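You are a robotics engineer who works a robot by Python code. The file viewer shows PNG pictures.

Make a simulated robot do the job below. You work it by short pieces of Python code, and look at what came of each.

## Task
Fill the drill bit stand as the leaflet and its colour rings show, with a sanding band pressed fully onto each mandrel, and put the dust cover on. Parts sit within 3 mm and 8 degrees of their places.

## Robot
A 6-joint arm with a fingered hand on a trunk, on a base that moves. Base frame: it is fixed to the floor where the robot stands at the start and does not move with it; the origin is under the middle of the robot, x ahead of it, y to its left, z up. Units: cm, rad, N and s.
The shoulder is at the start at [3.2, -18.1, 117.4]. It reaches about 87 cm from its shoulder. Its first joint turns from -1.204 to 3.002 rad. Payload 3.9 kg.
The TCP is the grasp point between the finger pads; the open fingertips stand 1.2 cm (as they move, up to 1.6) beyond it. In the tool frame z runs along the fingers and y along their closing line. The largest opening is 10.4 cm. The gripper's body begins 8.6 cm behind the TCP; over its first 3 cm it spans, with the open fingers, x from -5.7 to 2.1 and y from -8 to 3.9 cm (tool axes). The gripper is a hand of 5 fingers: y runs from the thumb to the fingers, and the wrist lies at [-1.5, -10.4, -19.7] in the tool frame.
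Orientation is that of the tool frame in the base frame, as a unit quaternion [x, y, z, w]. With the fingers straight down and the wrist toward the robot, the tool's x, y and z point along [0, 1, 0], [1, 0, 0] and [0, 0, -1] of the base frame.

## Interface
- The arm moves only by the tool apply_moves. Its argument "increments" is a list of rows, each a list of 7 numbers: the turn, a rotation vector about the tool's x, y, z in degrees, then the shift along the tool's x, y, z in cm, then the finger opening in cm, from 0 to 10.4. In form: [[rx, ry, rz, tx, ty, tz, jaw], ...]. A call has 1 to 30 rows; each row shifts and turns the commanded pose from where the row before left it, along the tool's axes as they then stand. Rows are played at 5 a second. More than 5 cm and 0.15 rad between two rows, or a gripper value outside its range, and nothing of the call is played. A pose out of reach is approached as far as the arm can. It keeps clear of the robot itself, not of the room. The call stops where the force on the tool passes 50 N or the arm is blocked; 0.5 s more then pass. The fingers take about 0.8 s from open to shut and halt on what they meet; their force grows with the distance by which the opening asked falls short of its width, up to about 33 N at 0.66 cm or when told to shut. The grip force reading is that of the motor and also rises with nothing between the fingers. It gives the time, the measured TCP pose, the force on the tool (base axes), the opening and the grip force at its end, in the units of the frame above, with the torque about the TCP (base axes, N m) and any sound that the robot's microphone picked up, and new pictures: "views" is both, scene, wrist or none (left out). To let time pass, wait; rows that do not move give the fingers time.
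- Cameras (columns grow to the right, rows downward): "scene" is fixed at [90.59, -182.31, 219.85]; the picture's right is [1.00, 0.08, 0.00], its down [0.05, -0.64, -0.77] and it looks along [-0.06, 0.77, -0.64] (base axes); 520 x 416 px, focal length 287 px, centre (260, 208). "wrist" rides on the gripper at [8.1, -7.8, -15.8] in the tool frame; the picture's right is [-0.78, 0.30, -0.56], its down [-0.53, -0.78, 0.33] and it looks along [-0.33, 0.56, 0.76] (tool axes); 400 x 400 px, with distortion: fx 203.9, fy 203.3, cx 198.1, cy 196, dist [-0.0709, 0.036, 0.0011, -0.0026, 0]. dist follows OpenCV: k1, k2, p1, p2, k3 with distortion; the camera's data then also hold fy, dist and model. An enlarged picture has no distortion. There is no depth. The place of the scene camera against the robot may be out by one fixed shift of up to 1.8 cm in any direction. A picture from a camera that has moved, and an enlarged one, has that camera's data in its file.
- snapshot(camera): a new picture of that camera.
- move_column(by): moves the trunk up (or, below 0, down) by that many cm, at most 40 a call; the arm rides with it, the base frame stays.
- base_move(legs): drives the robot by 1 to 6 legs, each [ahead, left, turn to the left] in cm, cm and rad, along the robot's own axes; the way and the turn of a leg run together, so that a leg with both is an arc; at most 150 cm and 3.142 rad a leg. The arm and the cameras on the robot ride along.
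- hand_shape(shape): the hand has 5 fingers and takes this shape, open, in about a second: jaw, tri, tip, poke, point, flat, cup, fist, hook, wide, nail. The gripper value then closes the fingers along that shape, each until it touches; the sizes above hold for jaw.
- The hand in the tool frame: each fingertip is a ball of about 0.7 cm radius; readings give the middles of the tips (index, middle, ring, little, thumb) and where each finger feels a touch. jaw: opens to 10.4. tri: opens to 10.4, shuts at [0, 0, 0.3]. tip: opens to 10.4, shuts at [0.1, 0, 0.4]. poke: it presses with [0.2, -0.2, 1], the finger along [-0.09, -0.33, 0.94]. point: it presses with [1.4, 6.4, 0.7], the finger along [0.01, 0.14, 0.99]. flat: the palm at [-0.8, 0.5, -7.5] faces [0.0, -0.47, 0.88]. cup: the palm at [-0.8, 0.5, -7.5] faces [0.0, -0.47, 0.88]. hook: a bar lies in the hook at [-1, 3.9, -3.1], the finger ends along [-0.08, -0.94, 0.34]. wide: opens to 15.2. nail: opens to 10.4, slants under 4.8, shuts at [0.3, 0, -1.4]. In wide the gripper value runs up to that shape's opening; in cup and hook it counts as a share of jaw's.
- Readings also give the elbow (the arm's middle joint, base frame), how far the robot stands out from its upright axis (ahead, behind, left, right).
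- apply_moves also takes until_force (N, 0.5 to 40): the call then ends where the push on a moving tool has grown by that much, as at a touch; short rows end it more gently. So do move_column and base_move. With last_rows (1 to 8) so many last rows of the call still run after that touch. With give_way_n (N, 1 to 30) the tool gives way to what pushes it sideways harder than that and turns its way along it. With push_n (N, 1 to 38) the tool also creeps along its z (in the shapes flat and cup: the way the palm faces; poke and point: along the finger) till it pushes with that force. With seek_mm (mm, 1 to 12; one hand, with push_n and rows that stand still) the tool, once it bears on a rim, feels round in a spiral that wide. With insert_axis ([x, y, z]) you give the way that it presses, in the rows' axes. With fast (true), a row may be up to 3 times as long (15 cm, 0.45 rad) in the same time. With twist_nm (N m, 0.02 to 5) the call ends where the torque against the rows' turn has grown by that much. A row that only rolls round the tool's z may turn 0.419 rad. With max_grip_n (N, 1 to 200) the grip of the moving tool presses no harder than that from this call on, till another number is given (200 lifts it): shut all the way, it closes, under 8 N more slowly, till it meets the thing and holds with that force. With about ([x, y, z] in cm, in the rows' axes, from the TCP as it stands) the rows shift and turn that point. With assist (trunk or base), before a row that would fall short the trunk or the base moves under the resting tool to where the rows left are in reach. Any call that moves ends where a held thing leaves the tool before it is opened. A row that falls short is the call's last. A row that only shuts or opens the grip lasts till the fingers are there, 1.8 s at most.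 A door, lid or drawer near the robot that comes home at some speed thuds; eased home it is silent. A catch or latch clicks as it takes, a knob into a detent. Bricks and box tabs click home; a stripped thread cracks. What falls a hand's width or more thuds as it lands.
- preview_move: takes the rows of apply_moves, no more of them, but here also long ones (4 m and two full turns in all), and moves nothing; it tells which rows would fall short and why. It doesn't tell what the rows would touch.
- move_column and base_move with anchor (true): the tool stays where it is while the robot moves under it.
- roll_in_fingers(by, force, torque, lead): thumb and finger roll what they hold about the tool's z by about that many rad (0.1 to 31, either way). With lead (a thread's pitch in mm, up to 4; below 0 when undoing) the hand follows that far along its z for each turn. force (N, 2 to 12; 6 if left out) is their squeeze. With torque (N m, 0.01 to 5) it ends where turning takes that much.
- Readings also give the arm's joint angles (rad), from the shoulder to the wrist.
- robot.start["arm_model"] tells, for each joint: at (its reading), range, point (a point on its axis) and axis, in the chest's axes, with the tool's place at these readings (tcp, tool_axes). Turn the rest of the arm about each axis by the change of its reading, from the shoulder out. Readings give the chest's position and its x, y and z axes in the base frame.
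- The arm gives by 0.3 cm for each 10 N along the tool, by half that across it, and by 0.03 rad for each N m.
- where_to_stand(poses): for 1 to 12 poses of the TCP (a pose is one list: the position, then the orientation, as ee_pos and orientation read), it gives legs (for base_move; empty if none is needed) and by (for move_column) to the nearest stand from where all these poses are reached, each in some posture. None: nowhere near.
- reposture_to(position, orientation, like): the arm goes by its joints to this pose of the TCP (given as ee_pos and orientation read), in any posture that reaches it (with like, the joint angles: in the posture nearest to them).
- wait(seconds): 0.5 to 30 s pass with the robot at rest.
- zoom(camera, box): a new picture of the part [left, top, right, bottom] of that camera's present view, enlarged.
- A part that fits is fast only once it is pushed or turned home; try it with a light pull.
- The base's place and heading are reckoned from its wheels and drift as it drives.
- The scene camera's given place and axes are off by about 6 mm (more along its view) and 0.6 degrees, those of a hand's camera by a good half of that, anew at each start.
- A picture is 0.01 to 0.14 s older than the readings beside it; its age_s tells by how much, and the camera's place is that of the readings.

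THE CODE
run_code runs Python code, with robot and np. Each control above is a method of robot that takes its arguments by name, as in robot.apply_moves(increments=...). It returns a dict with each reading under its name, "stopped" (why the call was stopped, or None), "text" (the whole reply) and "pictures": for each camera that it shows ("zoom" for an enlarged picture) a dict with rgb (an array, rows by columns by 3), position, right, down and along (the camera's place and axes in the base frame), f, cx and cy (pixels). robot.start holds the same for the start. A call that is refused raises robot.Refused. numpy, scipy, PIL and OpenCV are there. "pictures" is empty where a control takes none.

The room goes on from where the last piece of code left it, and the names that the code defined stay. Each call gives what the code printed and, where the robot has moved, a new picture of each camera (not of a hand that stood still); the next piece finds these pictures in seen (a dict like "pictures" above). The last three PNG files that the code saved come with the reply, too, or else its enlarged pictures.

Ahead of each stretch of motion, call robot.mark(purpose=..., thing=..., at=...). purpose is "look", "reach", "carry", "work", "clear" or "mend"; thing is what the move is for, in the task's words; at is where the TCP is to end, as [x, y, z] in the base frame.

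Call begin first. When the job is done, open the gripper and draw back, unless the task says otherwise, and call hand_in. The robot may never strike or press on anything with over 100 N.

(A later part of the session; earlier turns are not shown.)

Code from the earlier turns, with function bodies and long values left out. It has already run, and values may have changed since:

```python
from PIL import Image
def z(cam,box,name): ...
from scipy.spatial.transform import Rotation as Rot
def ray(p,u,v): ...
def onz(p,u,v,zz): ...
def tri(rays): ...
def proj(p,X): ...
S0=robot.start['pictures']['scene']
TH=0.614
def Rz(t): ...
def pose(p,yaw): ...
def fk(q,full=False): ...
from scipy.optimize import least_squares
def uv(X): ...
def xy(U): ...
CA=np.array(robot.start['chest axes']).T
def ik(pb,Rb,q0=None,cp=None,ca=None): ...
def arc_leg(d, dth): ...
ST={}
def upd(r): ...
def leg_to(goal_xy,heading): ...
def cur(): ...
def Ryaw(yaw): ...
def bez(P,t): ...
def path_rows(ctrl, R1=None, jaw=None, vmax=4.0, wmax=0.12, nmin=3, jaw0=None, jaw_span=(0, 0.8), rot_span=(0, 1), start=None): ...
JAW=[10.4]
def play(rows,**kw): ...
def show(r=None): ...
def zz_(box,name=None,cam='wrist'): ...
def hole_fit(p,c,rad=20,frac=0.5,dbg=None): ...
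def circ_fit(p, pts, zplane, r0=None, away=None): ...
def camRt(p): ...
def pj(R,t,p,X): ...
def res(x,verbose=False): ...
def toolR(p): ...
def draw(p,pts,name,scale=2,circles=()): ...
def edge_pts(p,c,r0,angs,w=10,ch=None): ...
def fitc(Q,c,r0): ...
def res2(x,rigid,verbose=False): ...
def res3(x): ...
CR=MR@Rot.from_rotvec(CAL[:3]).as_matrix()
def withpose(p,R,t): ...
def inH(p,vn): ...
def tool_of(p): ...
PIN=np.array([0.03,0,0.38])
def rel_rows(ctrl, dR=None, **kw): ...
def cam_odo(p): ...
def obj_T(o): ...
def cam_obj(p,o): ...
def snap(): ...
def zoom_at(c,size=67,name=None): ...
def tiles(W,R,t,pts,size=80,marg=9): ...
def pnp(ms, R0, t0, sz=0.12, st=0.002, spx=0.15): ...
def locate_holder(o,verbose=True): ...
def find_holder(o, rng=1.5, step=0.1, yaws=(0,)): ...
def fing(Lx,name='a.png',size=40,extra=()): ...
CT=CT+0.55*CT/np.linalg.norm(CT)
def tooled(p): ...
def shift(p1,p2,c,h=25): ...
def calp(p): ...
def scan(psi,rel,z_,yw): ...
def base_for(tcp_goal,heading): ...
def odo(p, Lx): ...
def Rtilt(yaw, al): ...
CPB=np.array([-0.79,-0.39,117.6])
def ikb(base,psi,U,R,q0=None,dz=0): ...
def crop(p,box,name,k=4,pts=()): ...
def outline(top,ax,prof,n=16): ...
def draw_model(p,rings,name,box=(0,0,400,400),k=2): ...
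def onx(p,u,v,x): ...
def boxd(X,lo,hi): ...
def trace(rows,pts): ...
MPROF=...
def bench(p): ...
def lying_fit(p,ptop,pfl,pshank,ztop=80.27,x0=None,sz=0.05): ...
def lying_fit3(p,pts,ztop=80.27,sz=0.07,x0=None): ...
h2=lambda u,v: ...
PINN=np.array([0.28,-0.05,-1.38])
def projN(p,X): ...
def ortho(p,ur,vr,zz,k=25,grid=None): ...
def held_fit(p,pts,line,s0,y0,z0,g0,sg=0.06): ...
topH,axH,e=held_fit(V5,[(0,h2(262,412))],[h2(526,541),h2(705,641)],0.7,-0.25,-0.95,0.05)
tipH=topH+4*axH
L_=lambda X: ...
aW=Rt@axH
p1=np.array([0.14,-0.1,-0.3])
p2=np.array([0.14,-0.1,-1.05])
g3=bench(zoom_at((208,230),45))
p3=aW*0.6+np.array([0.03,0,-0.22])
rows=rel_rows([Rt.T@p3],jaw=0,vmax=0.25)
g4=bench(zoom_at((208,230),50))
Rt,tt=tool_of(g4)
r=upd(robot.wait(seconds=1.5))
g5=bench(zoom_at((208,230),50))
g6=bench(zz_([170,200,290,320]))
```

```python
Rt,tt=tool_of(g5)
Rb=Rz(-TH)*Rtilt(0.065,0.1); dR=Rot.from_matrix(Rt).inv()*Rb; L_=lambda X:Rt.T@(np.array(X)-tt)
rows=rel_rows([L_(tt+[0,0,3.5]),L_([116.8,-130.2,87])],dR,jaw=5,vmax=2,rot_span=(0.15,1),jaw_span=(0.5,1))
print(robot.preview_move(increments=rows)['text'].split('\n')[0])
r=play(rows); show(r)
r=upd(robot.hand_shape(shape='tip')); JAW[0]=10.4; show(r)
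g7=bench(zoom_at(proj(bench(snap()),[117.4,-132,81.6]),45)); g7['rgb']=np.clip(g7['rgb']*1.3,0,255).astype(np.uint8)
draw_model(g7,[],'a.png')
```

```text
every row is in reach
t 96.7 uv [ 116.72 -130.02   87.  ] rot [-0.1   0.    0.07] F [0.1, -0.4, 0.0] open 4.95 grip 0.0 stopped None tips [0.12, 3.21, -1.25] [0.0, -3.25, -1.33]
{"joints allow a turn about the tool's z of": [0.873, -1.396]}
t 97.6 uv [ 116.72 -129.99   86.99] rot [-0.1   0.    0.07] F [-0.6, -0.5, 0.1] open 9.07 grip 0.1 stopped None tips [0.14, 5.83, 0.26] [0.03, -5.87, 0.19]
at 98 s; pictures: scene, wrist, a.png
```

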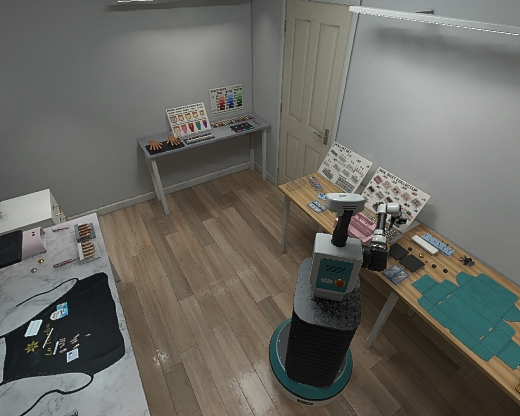

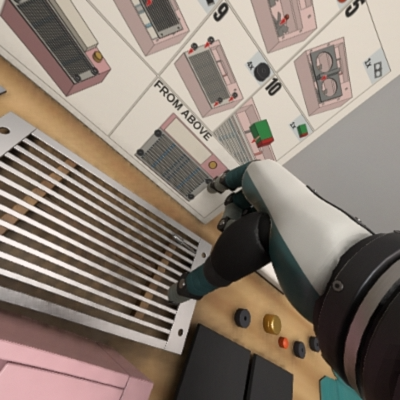

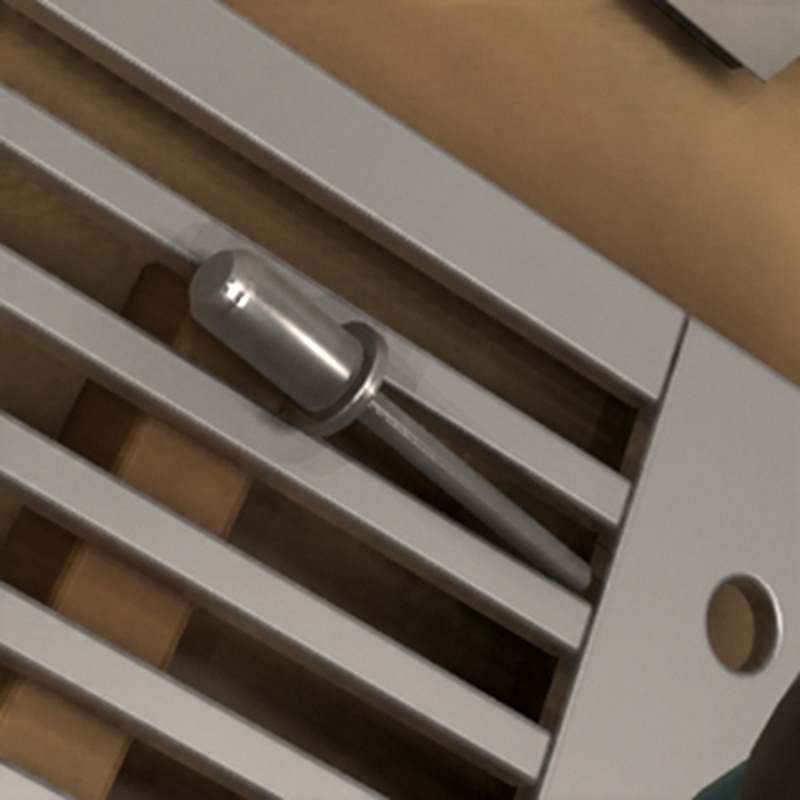

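```python
def nrm_line(p,t,a_,c):
    A=proj(p,t); Bq=proj(p,t+a_*4); n=np.array([-(Bq-A)[1],(Bq-A)[0]]); n/=np.linalg.norm(n); return (c-A)@n
Image.fromarray(ortho(g7,(114,121),(-137,-128),81.4,90,1)).save('b.png')
def f(x):
    t=x[:3]; a_=np.array([x[3],-np.sqrt(1-x[3]**2-x[4]**2),x[4]]); sh=x[5:8]
    g5s=withpose(g5,camRt(g5)[0],camRt(g5)[1]+sh)
    return np.r_[proj(g7,t)-h2(210,279),proj(g7,t+1.2*a_)-h2(332,372),proj(g7,t+3.95*a_)-h2(578,578),
                 proj(g5s,t)-h2(190,418),proj(g5s,t+1.28*a_)-h2(401,481),nrm_line(g5s,t,a_,h2(625,573)),sh/0.1]
s=least_squares(f,[117.3,-130.2,82,0.06,-0.2,0,0,0]); print(s.x,s.fun)
top7=s.x[:3]; ax7=np.array([s.x[3],-np.sqrt(1-s.x[3]**2-s.x[4]**2),s.x[4]]); print('tip',top7+4*ax7,'flange',top7+1.27*ax7)
draw_model(g7,outline(top7,ax7,MPROF),'a.png')
```

```text
[ 117.15 -130.05   82.03    0.01   -0.13   -0.08    0.13   -0.11] [ 1.16 -0.7  -1.29  0.78  0.38 -0.07  1.73 -1.21 -2.59  3.2   2.   -0.78  1.34 -1.08]
tip [ 117.17 -134.02   81.52] flange [ 117.16 -131.31   81.87]
at 98 s; pictures: b.png, a.png
```

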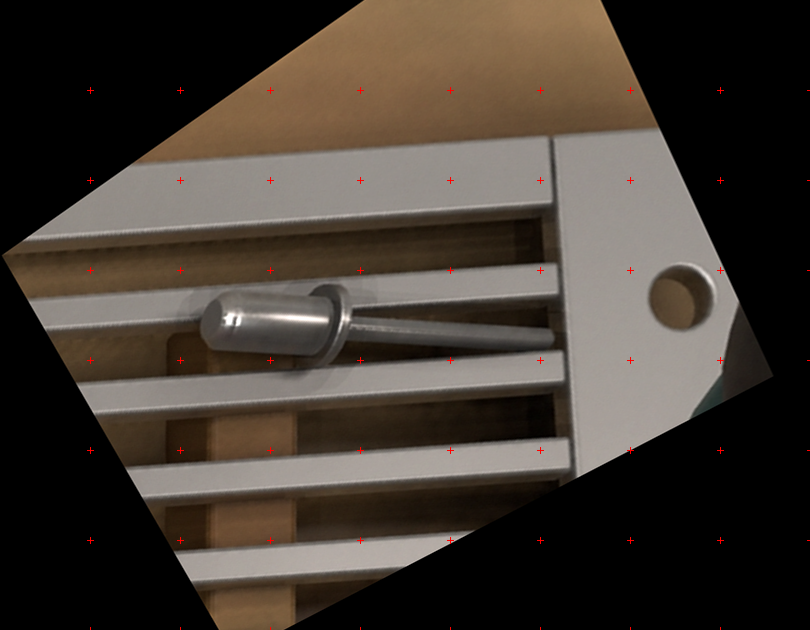

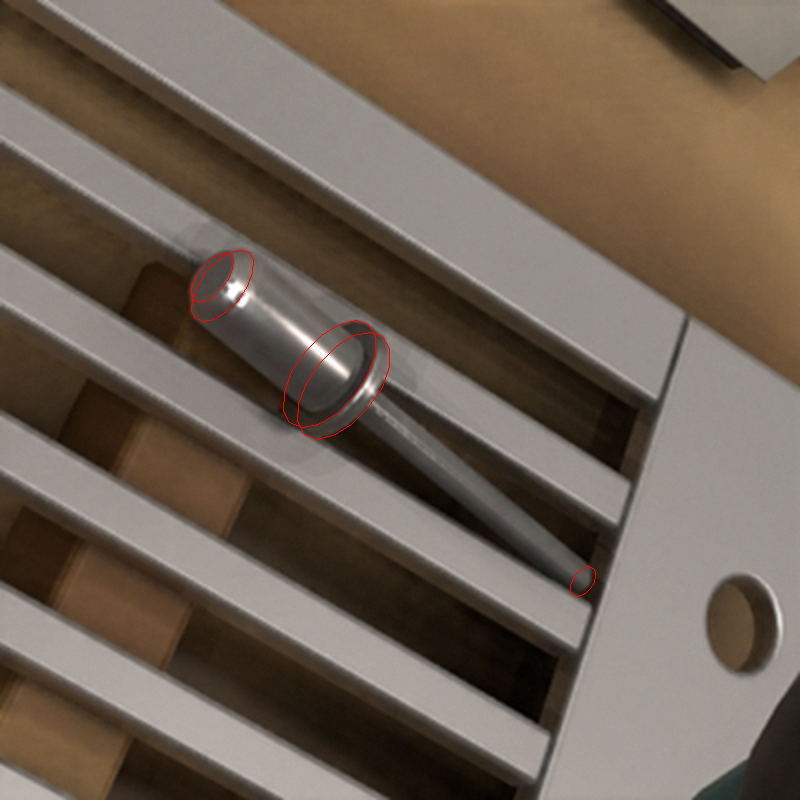

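```python
Wq=bench(snap())
b1=bench(zz_([0,290,160,400],'a.png'))
c=proj(S0,xy(Wq['position']+[3,3.7,0])); print(c)
sc1=z('scene',[int(c[0])-16,int(c[1])-13,int(c[0])+16,int(c[1])+13],'b.png')
print(Wq['position'])
```

```text
[380.89 204.29]
[ 107.63 -120.3   102.5 ]
at 98 s; pictures: a.png, b.png
```

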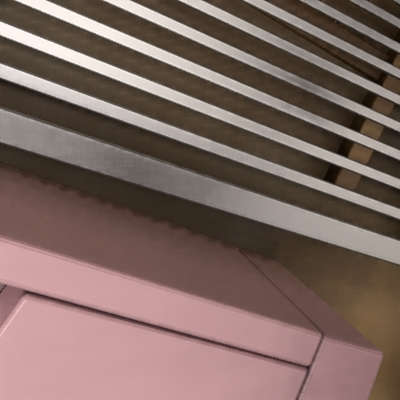

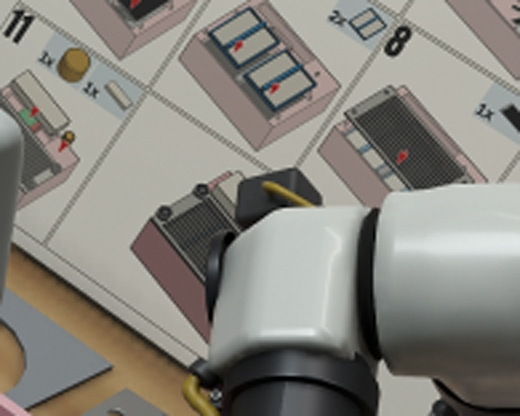

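```python
print('base',onz(b1,245,252,80),onz(b1,0,168,80),'top',[onz(b1,320,334,zt) for zt in (86.5,87.5,88.5)],onz(b1,0,235,87.5))
corn=np.array([[a_,b_,c_] for a_ in (-1.7,1.7) for b_ in (-1.7,1.7) for c_ in (0.3,-2.8)])@CR.T+CT
for yw in (0.03,-0.05):
  for al in (0.5,0.6,0.7,0.75):
    Rb=Rz(-TH)*Rtilt(yw,al); tcp=np.array([117.3,-130.6,82.0])-Rb.apply(PIN); X=tcp+Rb.apply(corn)
    print(yw,al,tcp+Rb.apply(CT),'clear',boxd(X,[87,-131,80],[105.3,-103,87.6]).min().round(2),*ikb((40.9,-145.4),0.795,tcp,Rtilt(yw,al)))
```

```text
base [ 105.14 -128.9    80.  ] [ 104.95 -120.73   80.  ] top [array([ 104.85, -129.42,   86.5 ]), array([ 105.02, -128.85,   87.5 ]), array([ 105.19, -128.28,   88.5 ])] [ 104.92 -121.38   87.5 ]
0.03 0.5 [ 108.4  -115.14   92.58] clear 3.61 [ 1.13  0.14  0.    0.37 -0.73 -1.2   0.68] 0.0 [  80. -138.  104.] [ 107. -123.  100.]
0.03 0.6 [ 108.37 -114.16   90.96] clear 2.26 [ 1.27  0.12  0.    0.03 -0.87 -1.13  0.81] 0.34 [  81. -136.  108.] [ 106. -121.  100.]
0.03 0.7 [ 108.35 -113.35   89.25] clear 1.23 [ 1.26  0.1   0.    0.03 -0.95 -1.17  0.8 ] 1.33 [  80. -136.  107.] [ 105. -120.   99.]
0.03 0.75 [ 108.34 -113.01   88.36] clear 0.27 [ 1.25  0.1   0.    0.03 -0.98 -1.19  0.79] 1.83 [  80. -136.  107.] [ 105. -120.   98.]
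-0.05 0.5 [ 109.67 -114.48   92.58] clear 4.26 [ 1.29  0.13  0.    0.04 -0.8  -1.13  0.87] 0.17 [  81. -136.  108.] [ 107. -122.  100.]
-0.05 0.6 [ 109.72 -113.5    90.96] clear 3.24 [ 1.28  0.12  0.    0.03 -0.87 -1.17  0.86] 1.23 [  81. -136.  108.] [ 106. -121.  100.]
-0.05 0.7 [ 109.76 -112.69   89.25] clear 1.69 [ 1.26  0.1   0.    0.03 -0.94 -1.21  0.84] 2.29 [  81. -136.  108.] [ 105. -120.   99.]
-0.05 0.75 [ 109.77 -112.35   88.36] clear 1.2 [ 1.25  0.1   0.    0.03 -0.97 -1.23  0.83] 2.83 [  80. -136.  107.] [ 105. -120.   99.]
at 98 s; pictures: none, as the robot has not moved
```

```python
AL=0.66; YM=0.03
for base in [(42,-133),(42,-128),(40,-128)]:
    for al in (AL,0.2): print(base,*ikb(base,0.8,[117.3,-130.4,82.3],Rtilt(YM,al)))
r=upd(robot.base_move(legs=[leg_to(xy([41.5,-131,0]),TH+0.8)])) if False else None
```

```text
(42, -133) [ 0.77  0.29  0.    0.94 -0.64 -1.4   0.42] 0.0 [  79. -134.   95.] [ 107. -120.   99.]
(42, -133) [ 0.61  0.46  0.    1.29 -0.1  -1.41  0.54] 0.0 [  80. -141.   93.] [ 107. -128.  102.]
(42, -128) [ 0.66  0.38  0.    1.09 -0.53 -1.43  0.38] 0.0 [  79. -133.   93.] [ 107. -120.   99.]
(42, -128) [ 0.49  0.6   0.    1.39  0.04 -1.41  0.57] 0.0 [  80. -142.   93.] [ 107. -128.  102.]
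(40, -128) [ 0.73  0.39  0.    0.96 -0.54 -1.36  0.38] 0.0 [  79. -132.   95.] [ 107. -120.   99.]
(40, -128) [ 0.57  0.59  0.    1.28  0.02 -1.36  0.53] 0.0 [  79. -140.   94.] [ 107. -128.  102.]
at 98 s; pictures: none, as the robot has not moved
```

```python
x,y,h=ST['robot x, y, heading']
r=upd(robot.base_move(legs=[leg_to(xy([40.5,-133.5,0]),h)])); show(r); print(uv(np.r_[ST['robot x, y, heading'][:2],0]),uv(np.array(ST['elbow'])))
Rt,tt=tool_of(bench(snap()))
Rb=Rz(-TH)*Rtilt(YM,AL); dR=Rot.from_matrix(Rt).inv()*Rb; L_=lambda X:Rt.T@(np.array(X)-tt)
goal=np.array([117.25,-130.55,84.3])-Rb.apply(PIN)
rows=rel_rows([L_(goal+[0,0,2]),L_(goal)],dR,jaw=1.2,vmax=2.5,jaw_span=(0,0.6))
pv=robot.preview_move(increments=rows)['text'].split('\n')[0]; print(pv); print(trace(rows,[PIN,CT])[::2])
if pv.startswith('every'):
    r=play(rows); show(r); print(uv(np.array(ST['elbow'])))
    g8=bench(zoom_at(proj(bench(snap()),[117.3,-131.5,81.8]),45)); g8['rgb']=np.clip(g8['rgb']*1.3,0,255).astype(np.uint8)
    draw_model(g8,outline(top7,ax7,MPROF),'a.png')
```

```text
t 99.5 uv [ 116.27 -117.8    86.95] rot [-0.1  -0.    0.07] F [-0.1, 0.7, 0.3] open 9.86 grip 0.1 stopped None tips [-0.01, 5.8, 0.17] [0.12, -5.9, 0.26]
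[  40.08 -132.94    0.  ] [  79.14 -131.35   97.67]
every row is in reach
[[ 116.34 -118.76   86.55  107.21 -108.41  102.02]
 [ 116.64 -122.29   86.41  107.52 -109.66  100.09]
 [ 116.99 -126.61   86.01  107.94 -111.58   97.06]
 [ 117.27 -129.99   85.1   108.31 -113.39   93.71]]
t 101.6 uv [ 117.16 -130.32   84.83] rot [-0.66 -0.01  0.03] F [0.4, 0.9, 0.1] open 1.21 grip 0.1 stopped None tips [0.2, 0.67, 0.25] [0.12, -0.9, 0.17]
{"joints allow a turn about the tool's z of": [0.698, -1.222]}
[  79.27 -133.14   96.12]
at 102 s; pictures: scene, wrist, a.png
```

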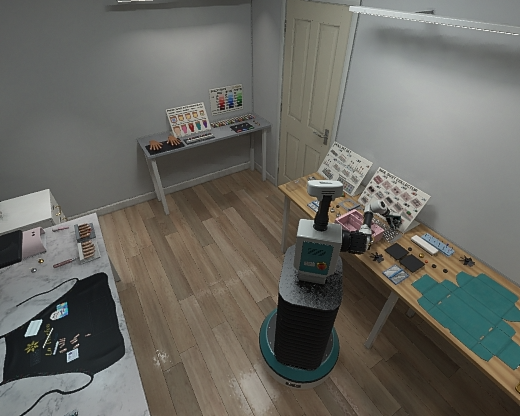

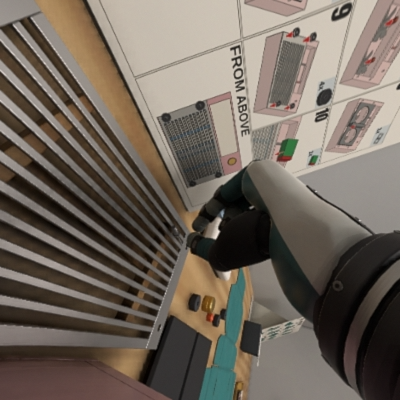

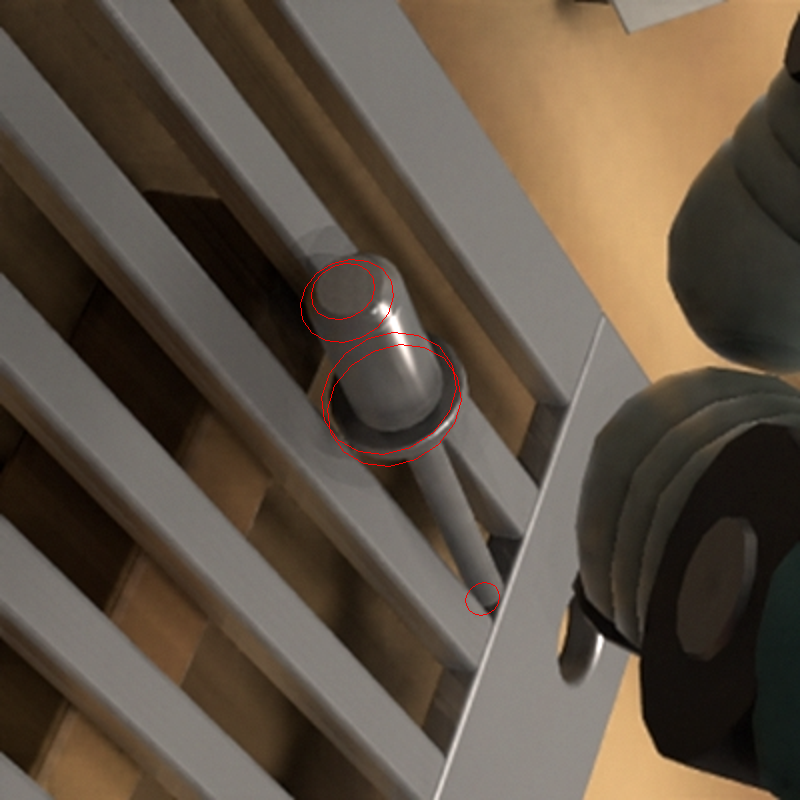

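```python
Rt,tt=tool_of(g8)
top8=top7+np.array(g8['right'])*0.02+np.array(g8['down'])*(-0.01)
pin=top8+ax7*0.55; print(pin); pin[2]=83.1
d=Rt.T@(pin-tt)-PIN
r=play(rel_rows([[0,0,0],d],jaw=1.5,jaw0=1.6,vmax=0.6)+[[0,0,0,0,0,0,1.5]]); show(r)
g9=bench(zoom_at((190,230),50)); g9['rgb']=np.clip(g9['rgb']*1.3,0,255).astype(np.uint8); Rt,tt=tool_of(g9); print('pin',tt+Rt@PIN)
draw_model(g9,outline(top8,ax7,MPROF),'a.png')
```

```text
[ 117.16 -130.59   81.98]
t 102.9 uv [ 117.19 -130.54   83.21] rot [-0.66 -0.01  0.03] F [-0.8, -0.6, 0.3] open 1.63 grip 0.1 stopped None tips [-0.03, 1.41, 0.41] [0.01, -1.65, 0.27]
{"joints allow a turn about the tool's z of": [0.698, -1.222]}
pin [ 117.2  -130.69   82.78]
at 103 s; pictures: scene, wrist, a.png
```

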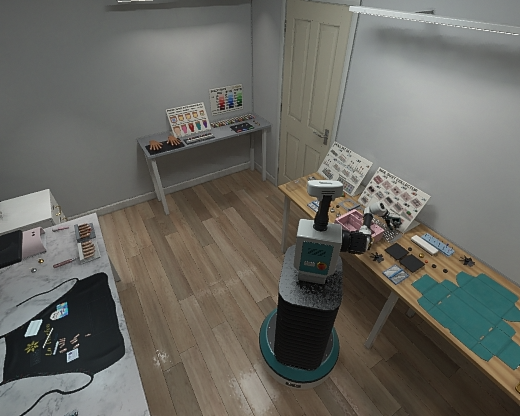

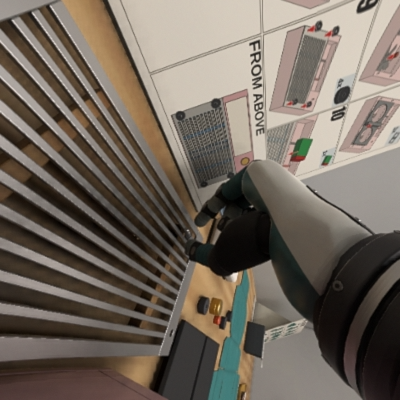

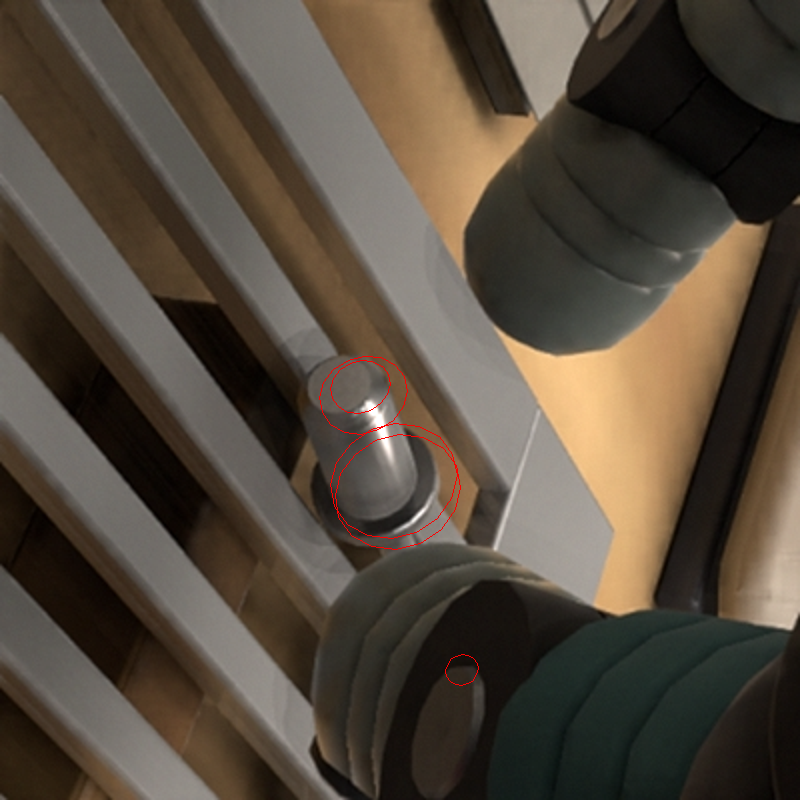

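```python
dn4=Rt.T@np.array([0,0,-1.]); hd=Rt.T@np.array([0,1.,0])
r=play([[0,0,0,*map(float,dn4*0.2+hd*0.1),1.1],[0,0,0,*map(float,dn4*0.15),1.1]]+[[0,0,0,*map(float,dn4*0.1),1.1]]*8,until_force=2.5); show(r)
g10=bench(zoom_at((192,230),45)); g10['rgb']=np.clip(g10['rgb']*1.3,0,255).astype(np.uint8); Rt,tt=tool_of(g10); print('pin',tt+Rt@PIN)
draw_model(g10,outline(top8,ax7,MPROF),'a.png')
```

```text
t 105.0 uv [ 117.27 -130.3    82.63] rot [-0.66 -0.01  0.03] F [-0.5, 0.5, 0.1] open 1.34 grip 0.1 stopped stopped in row 8: the force on the tool changed by as much as was asked; the commanded pose now lies on the row's line, as far along as the tool got tips [0.08, 1.25, 0.37] [0.06, -1.32, 0.37]
{'touch': [[0.32, 1.45, 1.24], None, None, None, None], "joints allow a turn about the tool's z of": [0.524, -1.222], 'the forearm leant on something, up to 5 N': '', 'stopped in row 8': "the force on the tool changed by as much as was asked; the commanded pose now lies on the row's line, as far along as the tool got"}
pin [ 117.27 -130.51   82.32]
at 105 s; pictures: scene, wrist, a.png
```

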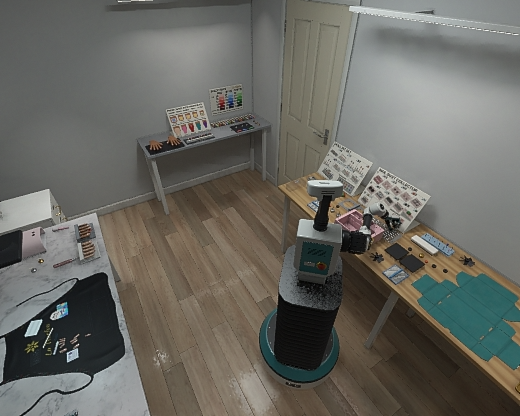

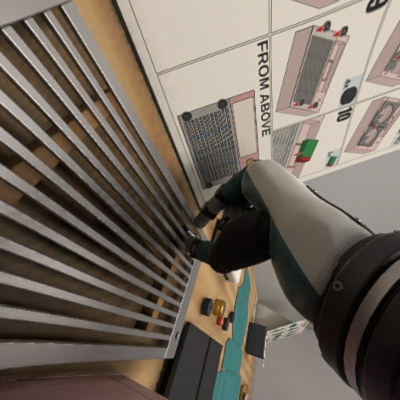

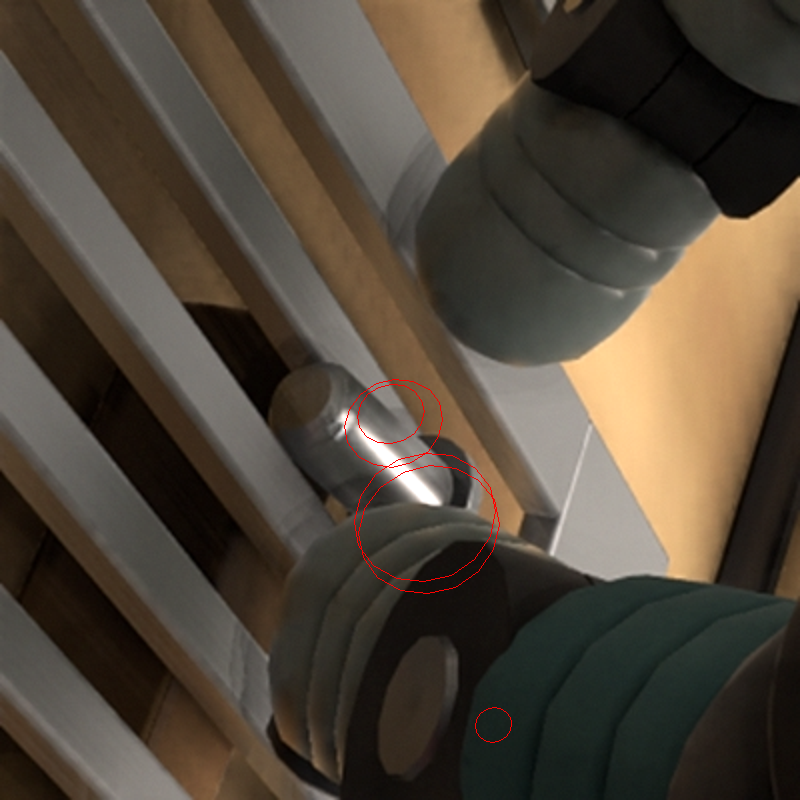

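```python
print(r['text'])
a=z('scene',[325,185,405,260],'a.png')
b=bench(zz_([0,300,200,400],'b.png'))
q=np.array(ST['joint angles']); cp=np.array(ST['chest position']); ca=np.array(ST['chest axes']).T
print(np.array([uv(ca@x+cp) for x in fk(q,True)[2]]))
```

```text
clock: 105.0
ee_pos: [170.92, -38.94, 82.63]
orientation: [0.422, 0.846, -0.146, 0.29]
ft_force: [-0.5, 0.5, 0.1]
ft_torque: [-0.02, -0.01, 0.01]
opening: 1.34
finger_force: 0.1
shape: tip
fingertips: [[0.08, 1.25, 0.37], [-0.83, -0.37, -4.68], [-2.53, -0.73, -5.44], [-3.6, -0.74, -6.18], [0.06, -1.32, 0.37]]
touch: [[0.32, 1.45, 1.24], -, -, -, -]
joint angles: [0.827, 0.284, 0.0, 0.864, -0.651, -1.372, 0.419]
elbow: [141.16, -63.29, 96.07]
joints allow a turn about the tool's z of: [0.524, -1.222]
the forearm leant on something, up to 5 N
trunk travel left (down, up): [-28.1, 17.7]
robot x, y, heading: [109.35, -85.58, 1.409]
stands out: [63.4, 31.2, 29.7, 56.1]
chest position: [110.03, -86.23, 117.57]
chest axes: [[0.159, 0.9836, -0.085], [-0.9871, 0.1599, 0.0027], [0.0163, 0.0835, 0.9964]]
stopped in row 8: the force on the tool changed by as much as was asked; the commanded pose now lies on the row's line, as far along as the tool got
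[[  50.63 -138.67  117.34]
 [  55.61 -143.54  117.36]
 [  62.11 -140.88  110.33]
 [  78.82 -133.1    95.99]
 [  87.23 -127.94   93.61]
 [ 106.17 -119.55   99.43]
 [ 109.56 -122.16   95.97]]
at 105 s; pictures: a.png, b.png
```

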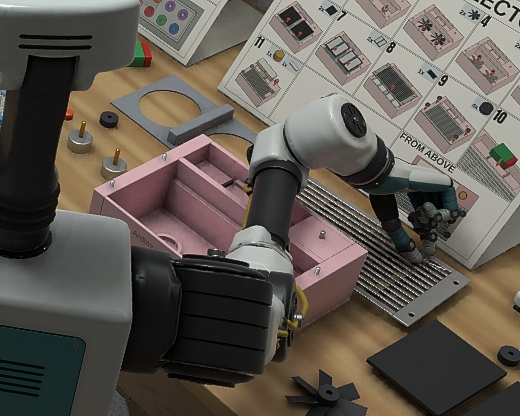

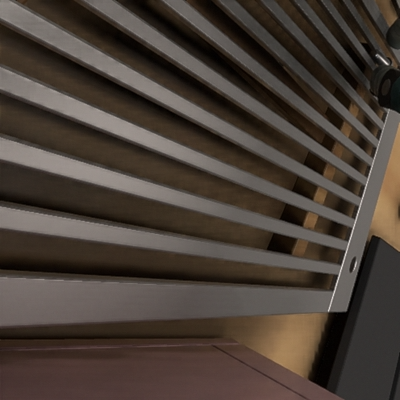

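```python
def armclear(base,psi,U,R,dz=0):
    Bh=Rz(TH+psi); cp=xy([base[0],base[1],0])+Bh.apply(CPB+[0,0,dz]); ca=Bh.as_matrix()@CA
    q,e,pts=ik(xy(U),R.as_matrix(),q0=np.array([0.6,0.7,0,1.25,0.4,-1.25,0.4]),cp=cp,ca=ca)
    P=np.array([uv(x) for x in pts]); S=np.concatenate([np.linspace(P[i],P[i+1],15) for i in (2,3,4)])
    dbox=boxd(S,[87.5,-131,70],[105,-103,88.5]).min(); dtab=boxd(S,[81.5,-300,70],[150,-42,81.5]).min()
    return f"q2 {q[1]:.2f} q4 {q[3]:.2f} e{e:.1f} box {dbox:.1f} tab {dtab:.1f}"
for base,dz in [((40.1,-132.9),0),((40.1,-132.9),6),((40.1,-132.9),10),((42,-131),10),((44,-131),14)]:
    print(base,dz,'|',*[armclear(base,0.795,U,Rtilt(0.05,al),dz)+' |' for U,al in [([117.3,-130.4,82.3],0.66),([117.3,-130.4,80.8],0.2),([117.3,-131.5,81.3],-0.56),([117.3,-130.4,88],0)]])
print('carry',[armclear((b,v),0.82,[b+77,v+4,96],Rtilt(0.25,0),dz) for dz in (0,8) for b,v in ((48,-135),(45,-120))])
```

```text
(40.1, -132.9) 0 | q2 0.29 q4 0.83 e0.0 box 5.1 tab 12.1 | q2 0.46 q4 1.16 e0.0 box 6.5 tab 11.9 | q2 0.85 q4 1.38 e0.0 box 15.6 tab 14.0 | q2 0.60 q4 1.38 e0.0 box 12.2 tab 14.5 |
(40.1, -132.9) 6 | q2 0.27 q4 0.60 e0.0 box 9.3 tab 16.3 | q2 0.42 q4 1.00 e0.0 box 9.3 tab 15.3 | q2 0.75 q4 1.22 e0.0 box 15.6 tab 15.7 | q2 0.56 q4 1.29 e0.0 box 14.5 tab 18.8 |
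(40.1, -132.9) 10 | q2 0.26 q4 0.33 e0.0 box 10.4 tab 17.3 | q2 0.39 q4 0.85 e0.0 box 11.4 tab 18.0 | q2 0.69 q4 1.07 e0.0 box 15.6 tab 15.7 | q2 0.53 q4 1.20 e0.0 box 16.1 tab 20.9 |
(42, -131) 10 | q2 0.28 q4 0.66 e0.0 box 10.3 tab 17.3 | q2 0.42 q4 1.03 e0.0 box 10.7 tab 16.8 | q2 0.74 q4 1.20 e0.0 box 15.6 tab 15.7 | q2 0.58 q4 1.35 e0.0 box 16.3 tab 20.4 |
(44, -131) 14 | q2 0.25 q4 0.61 e0.0 box 10.4 tab 17.3 | q2 0.39 q4 0.99 e0.0 box 11.8 tab 18.6 | q2 0.68 q4 1.16 e0.0 box 15.6 tab 15.7 | q2 0.55 q4 1.35 e0.0 box 17.7 tab 21.9 |
carry ['q2 0.70 q4 1.47 e0.0 box 17.8 tab 17.9', 'q2 0.70 q4 1.47 e0.0 box 10.9 tab 17.9', 'q2 0.67 q4 1.42 e0.0 box 21.0 tab 22.9', 'q2 0.67 q4 1.42 e0.0 box 16.1 tab 22.9']
at 105 s; pictures: none, as the robot has not moved
```

```python
r=play(rel_rows([-dn4*1.0],jaw=1.6,vmax=1,nmin=2)); show(r)
r=upd(robot.move_column(by=6)); show(r); print(ST['chest position'],ST['chest axes'],ST['trunk travel left (down, up)'])
r=upd(robot.hand_shape(shape='nail')); JAW[0]=10.4
Rt,tt=tool_of(bench(snap()))
Rb=Rz(-TH)*Rtilt(0.065,0.2); dR=Rot.from_matrix(Rt).inv()*Rb; L_=lambda X:Rt.T@(np.array(X)-tt)
goal=np.array([117.2,-130.6,84.6])-Rb.apply(PINN)
rows=rel_rows([L_(goal+[0,0,2]),L_(goal)],dR,jaw=1.6,vmax=1.2,jaw_span=(0,0.7))+[[0,0,0,0,0,0,1.6]]
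pv=robot.preview_move(increments=rows)['text'].split('\n')[0]; print(pv)
if pv.startswith('every'):
    r=play(rows); show(r)
    k1=bench(zoom_at(proj(bench(snap()),[117.3,-131.5,81.8]),60)); k1['rgb']=np.clip(k1['rgb']*1.3,0,255).astype(np.uint8)
    draw_model(k1,[],'a.png')
    k2=bench(zz_([100,170,260,330])); Image.fromarray(ortho(k2,(110,121),(-138,-124),81.4,60,1)).save('b.png')
```

```text
t 105.8 uv [ 117.2  -130.26   83.68] rot [-0.66 -0.01  0.03] F [0.2, 1.2, -0.6] open 1.85 grip 0.1 stopped None tips [0.11, 1.51, 0.42] [0.0, -1.62, 0.27]
{"joints allow a turn about the tool's z of": [0.698, -1.222]}
t 107.1 uv [ 117.26 -130.17   89.56] rot [-0.66 -0.    0.03] F [0.7, 0.3, -0.4] open 1.86 grip 0.0 stopped None tips [0.11, 1.51, 0.42] [0.0, -1.62, 0.27]
[109.91, -87.41, 123.65] [[0.1596, 0.9864, -0.0395], [-0.9871, 0.1598, 0.0031], [0.0093, 0.0385, 0.9992]] [-34.1, 11.7]
every row is in reach
t 110.4 uv [ 117.2  -131.18   83.36] rot [-0.2  -0.01  0.07] F [-0.4, 0.7, 0.0] open 1.6 grip 0.0 stopped None tips [0.3, 1.46, -1.38] [0.19, -1.66, -1.64]
{"joints allow a turn about the tool's z of": [0.873, -1.222]}
at 110 s; pictures: scene, wrist, a.png, b.png
```

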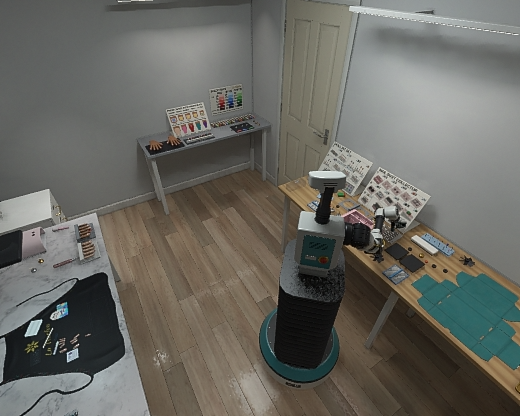

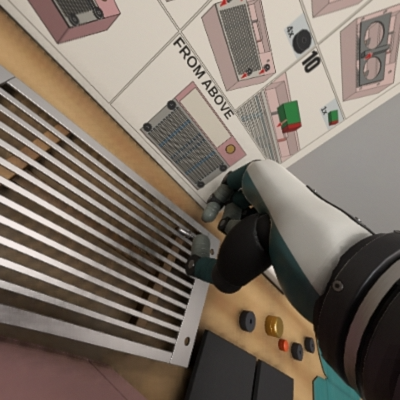

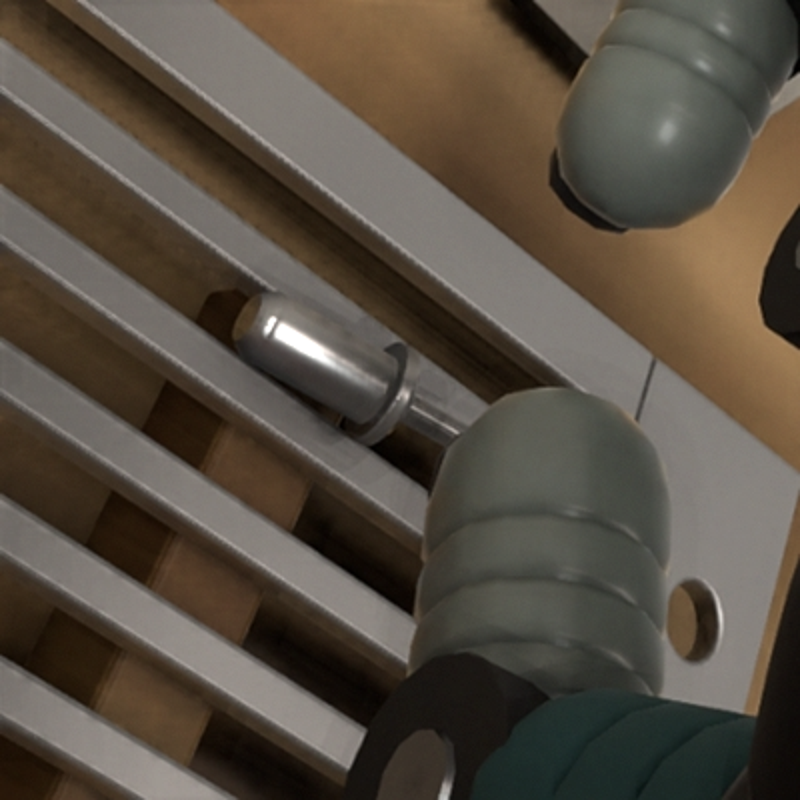

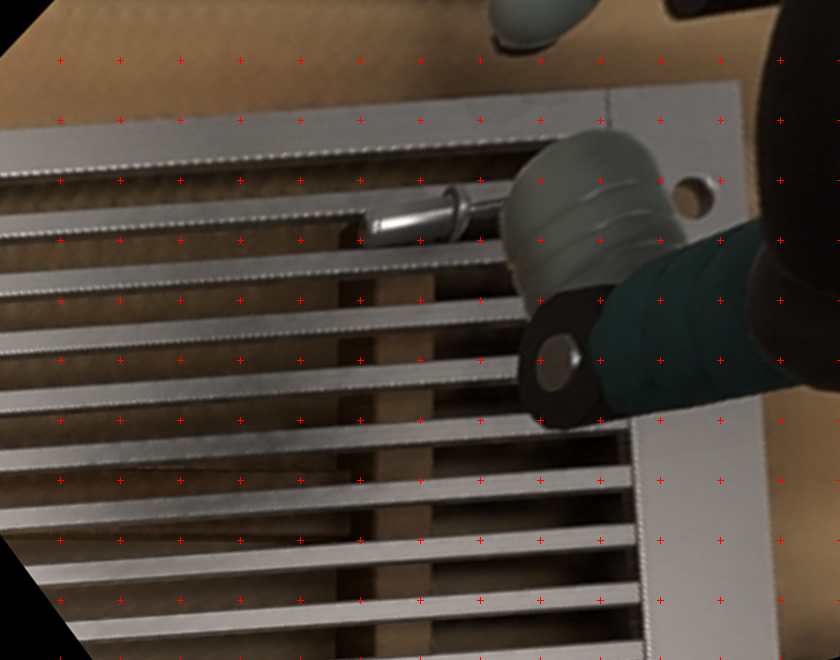

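```python
Image.fromarray(ortho(k1,(115.5,119.5),(-133.5,-128.5),81.4,180,0.5)).save('a.png')
Image.fromarray(ortho(g7,(115.5,119.5),(-134.5,-129.5),81.4,180,0.5)).save('b.png')
print(k1['position'],g7['position'])
```

```text
[ 107.96 -119.97   97.72] [ 107.63 -120.3   102.5 ]
at 110 s; pictures: a.png, b.png
```

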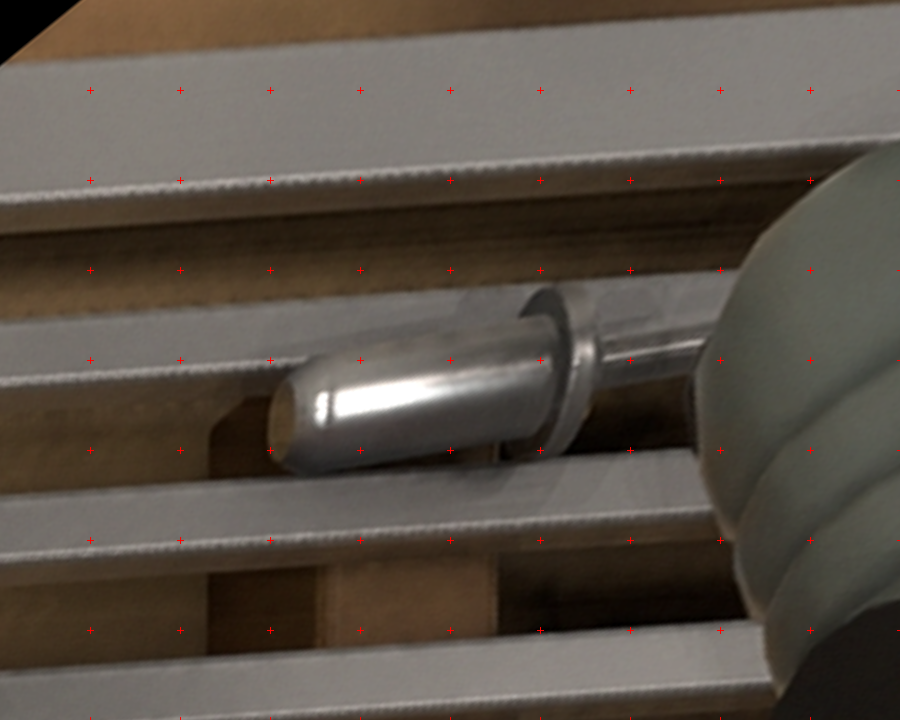

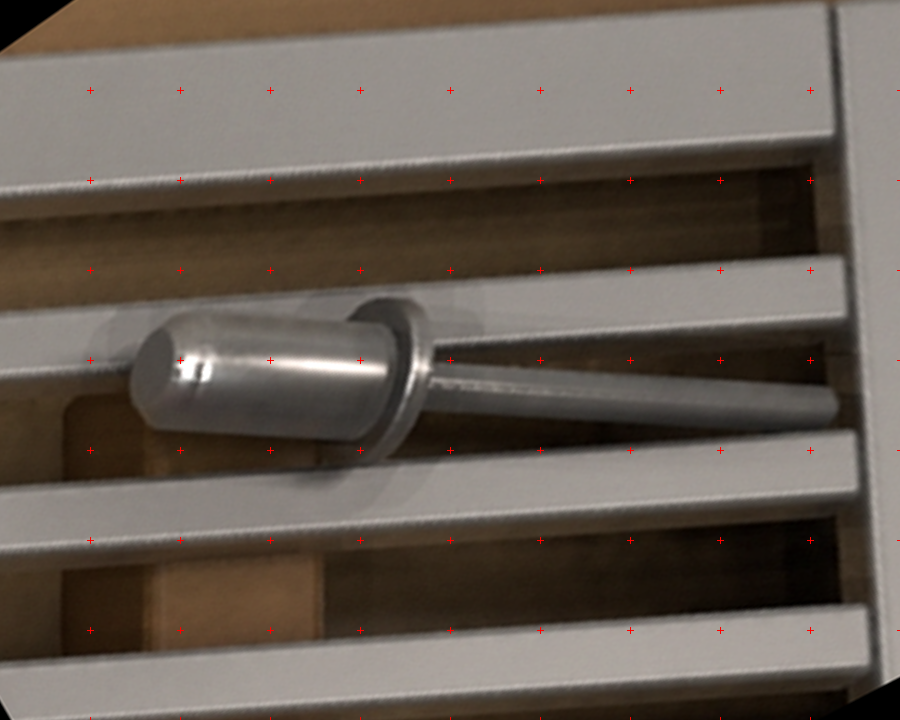

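```python
Rt,tt=tool_of(k1)
NE=np.array([0.3,-0.05,-0.62])
Rb=Rz(-TH)*Rtilt(0.065,0.1); dR=Rot.from_matrix(Rt).inv()*Rb
goal=np.array([117.15,-130.76,81.4+0.75])-Rb.apply(NE)
d=Rt.T@(goal-tt); print(d)
r=play(rel_rows([[d[0],d[1],d[2]*0.3],d],dR,jaw=1.0,vmax=0.6,jaw_span=(0,0.5))); show(r)
k3=bench(zoom_at((205,226),55)); k3['rgb']=np.clip(k3['rgb']*1.3,0,255).astype(np.uint8); Rt,tt=tool_of(k3); print('NE',tt+Rt@NE)
Image.fromarray(ortho(k3,(115.5,119.5),(-133.5,-128.5),81.4,180,0.5)).save('b.png')
cs=[(proj(tooled(k3),tp),rr*k3['f']/np.linalg.norm(np.array(tp)-CT)) for tp,rr in ((ST['fingertips'][0],0.65),(ST['fingertips'][4],0.8))]
draw(k3,[c for c,_ in cs],'a.png',circles=cs)
```

```text
[0.39 0.02 1.72]
t 111.7 uv [ 117.22 -131.09   81.61] rot [-0.11 -0.    0.06] F [1.1, -0.4, 0.0] open 1.06 grip 0.1 stopped None tips [0.29, 1.32, -1.28] [0.25, -1.32, -1.51]
{"joints allow a turn about the tool's z of": [0.873, -1.222]}
NE [ 117.11 -130.73   82.24]
at 112 s; pictures: scene, wrist, b.png, a.png
```

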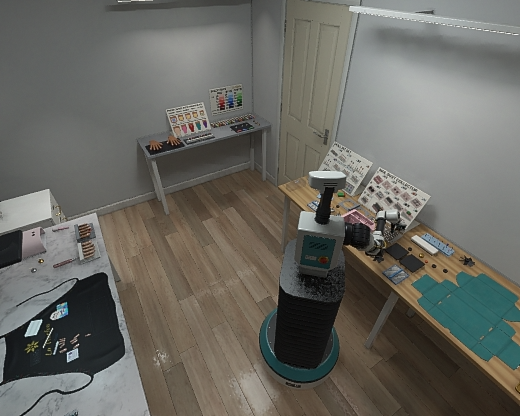

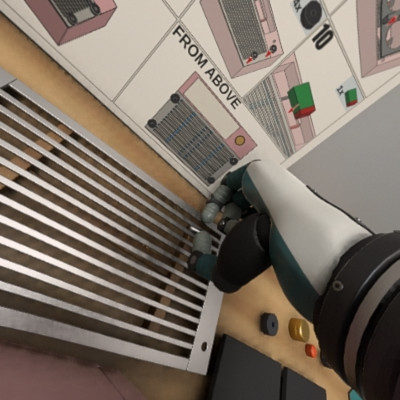

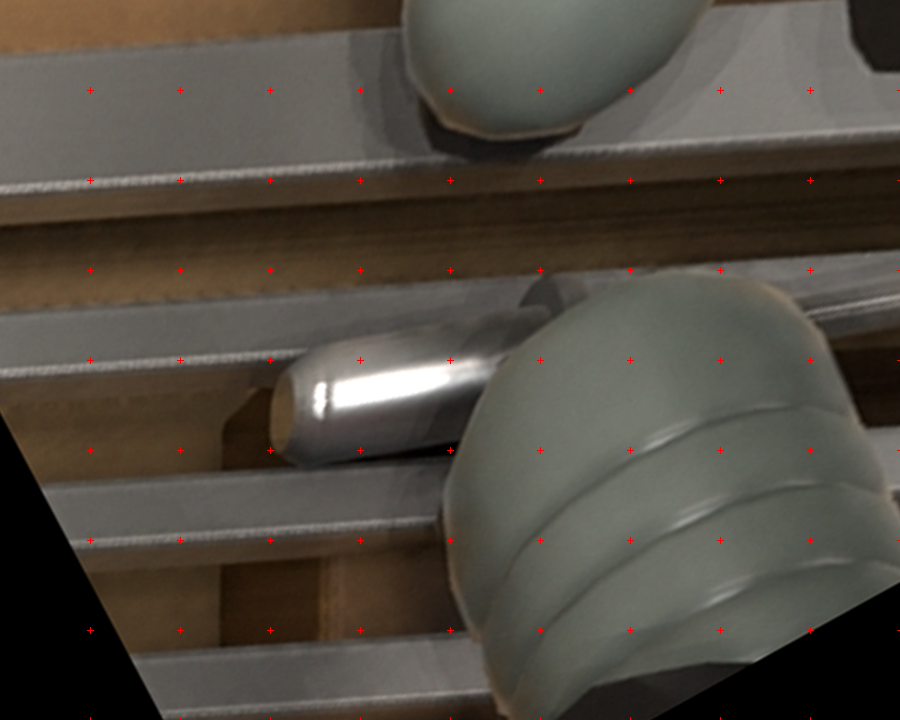

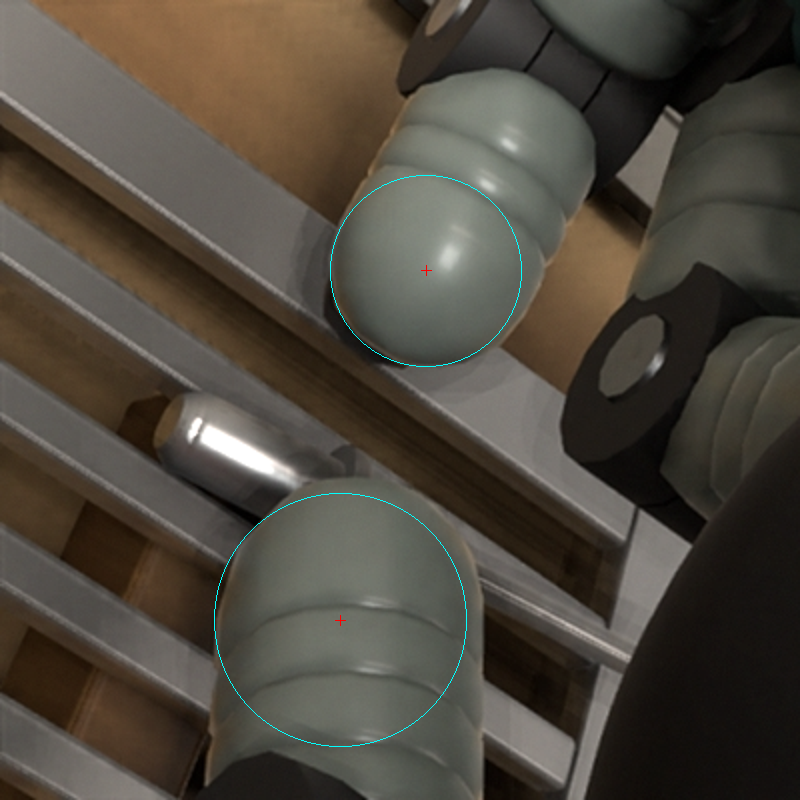

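```python
dn5=Rt.T@np.array([0,0,-1.])
r=play([[0,0,0,*map(float,dn5*0.15+np.array([0,-0.15,0])),0.6],[0,0,0,*map(float,dn5*0.2),0.6]]+[[0,0,0,*map(float,dn5*0.1),0.6]]*9,until_force=2.5); show(r)
k4=bench(zoom_at((205,226),45)); k4['rgb']=np.clip(k4['rgb']*1.3,0,255).astype(np.uint8); Rt,tt=tool_of(k4); print('NE',tt+Rt@NE)
draw(k4,[],'a.png')
```

```text
t 114.2 uv [ 117.04 -131.16   80.82] rot [-0.11 -0.    0.06] F [0.0, 0.3, 1.6] open 0.66 grip 0.0 stopped stopped in row 10: the force on the tool changed by as much as was asked; the commanded pose now lies on the row's line, as far along as the tool got tips [0.35, 1.03, -1.33] [0.22, -1.16, -1.5]
{'touch': [[0.7, 1.14, -0.62], None, None, None, None], "joints allow a turn about the tool's z of": [0.873, -1.222], 'stopped in row 10': "the force on the tool changed by as much as was asked; the commanded pose now lies on the row's line, as far along as the tool got"}
NE [ 117.   -130.84   81.46]
at 114 s; pictures: scene, wrist, a.png
```

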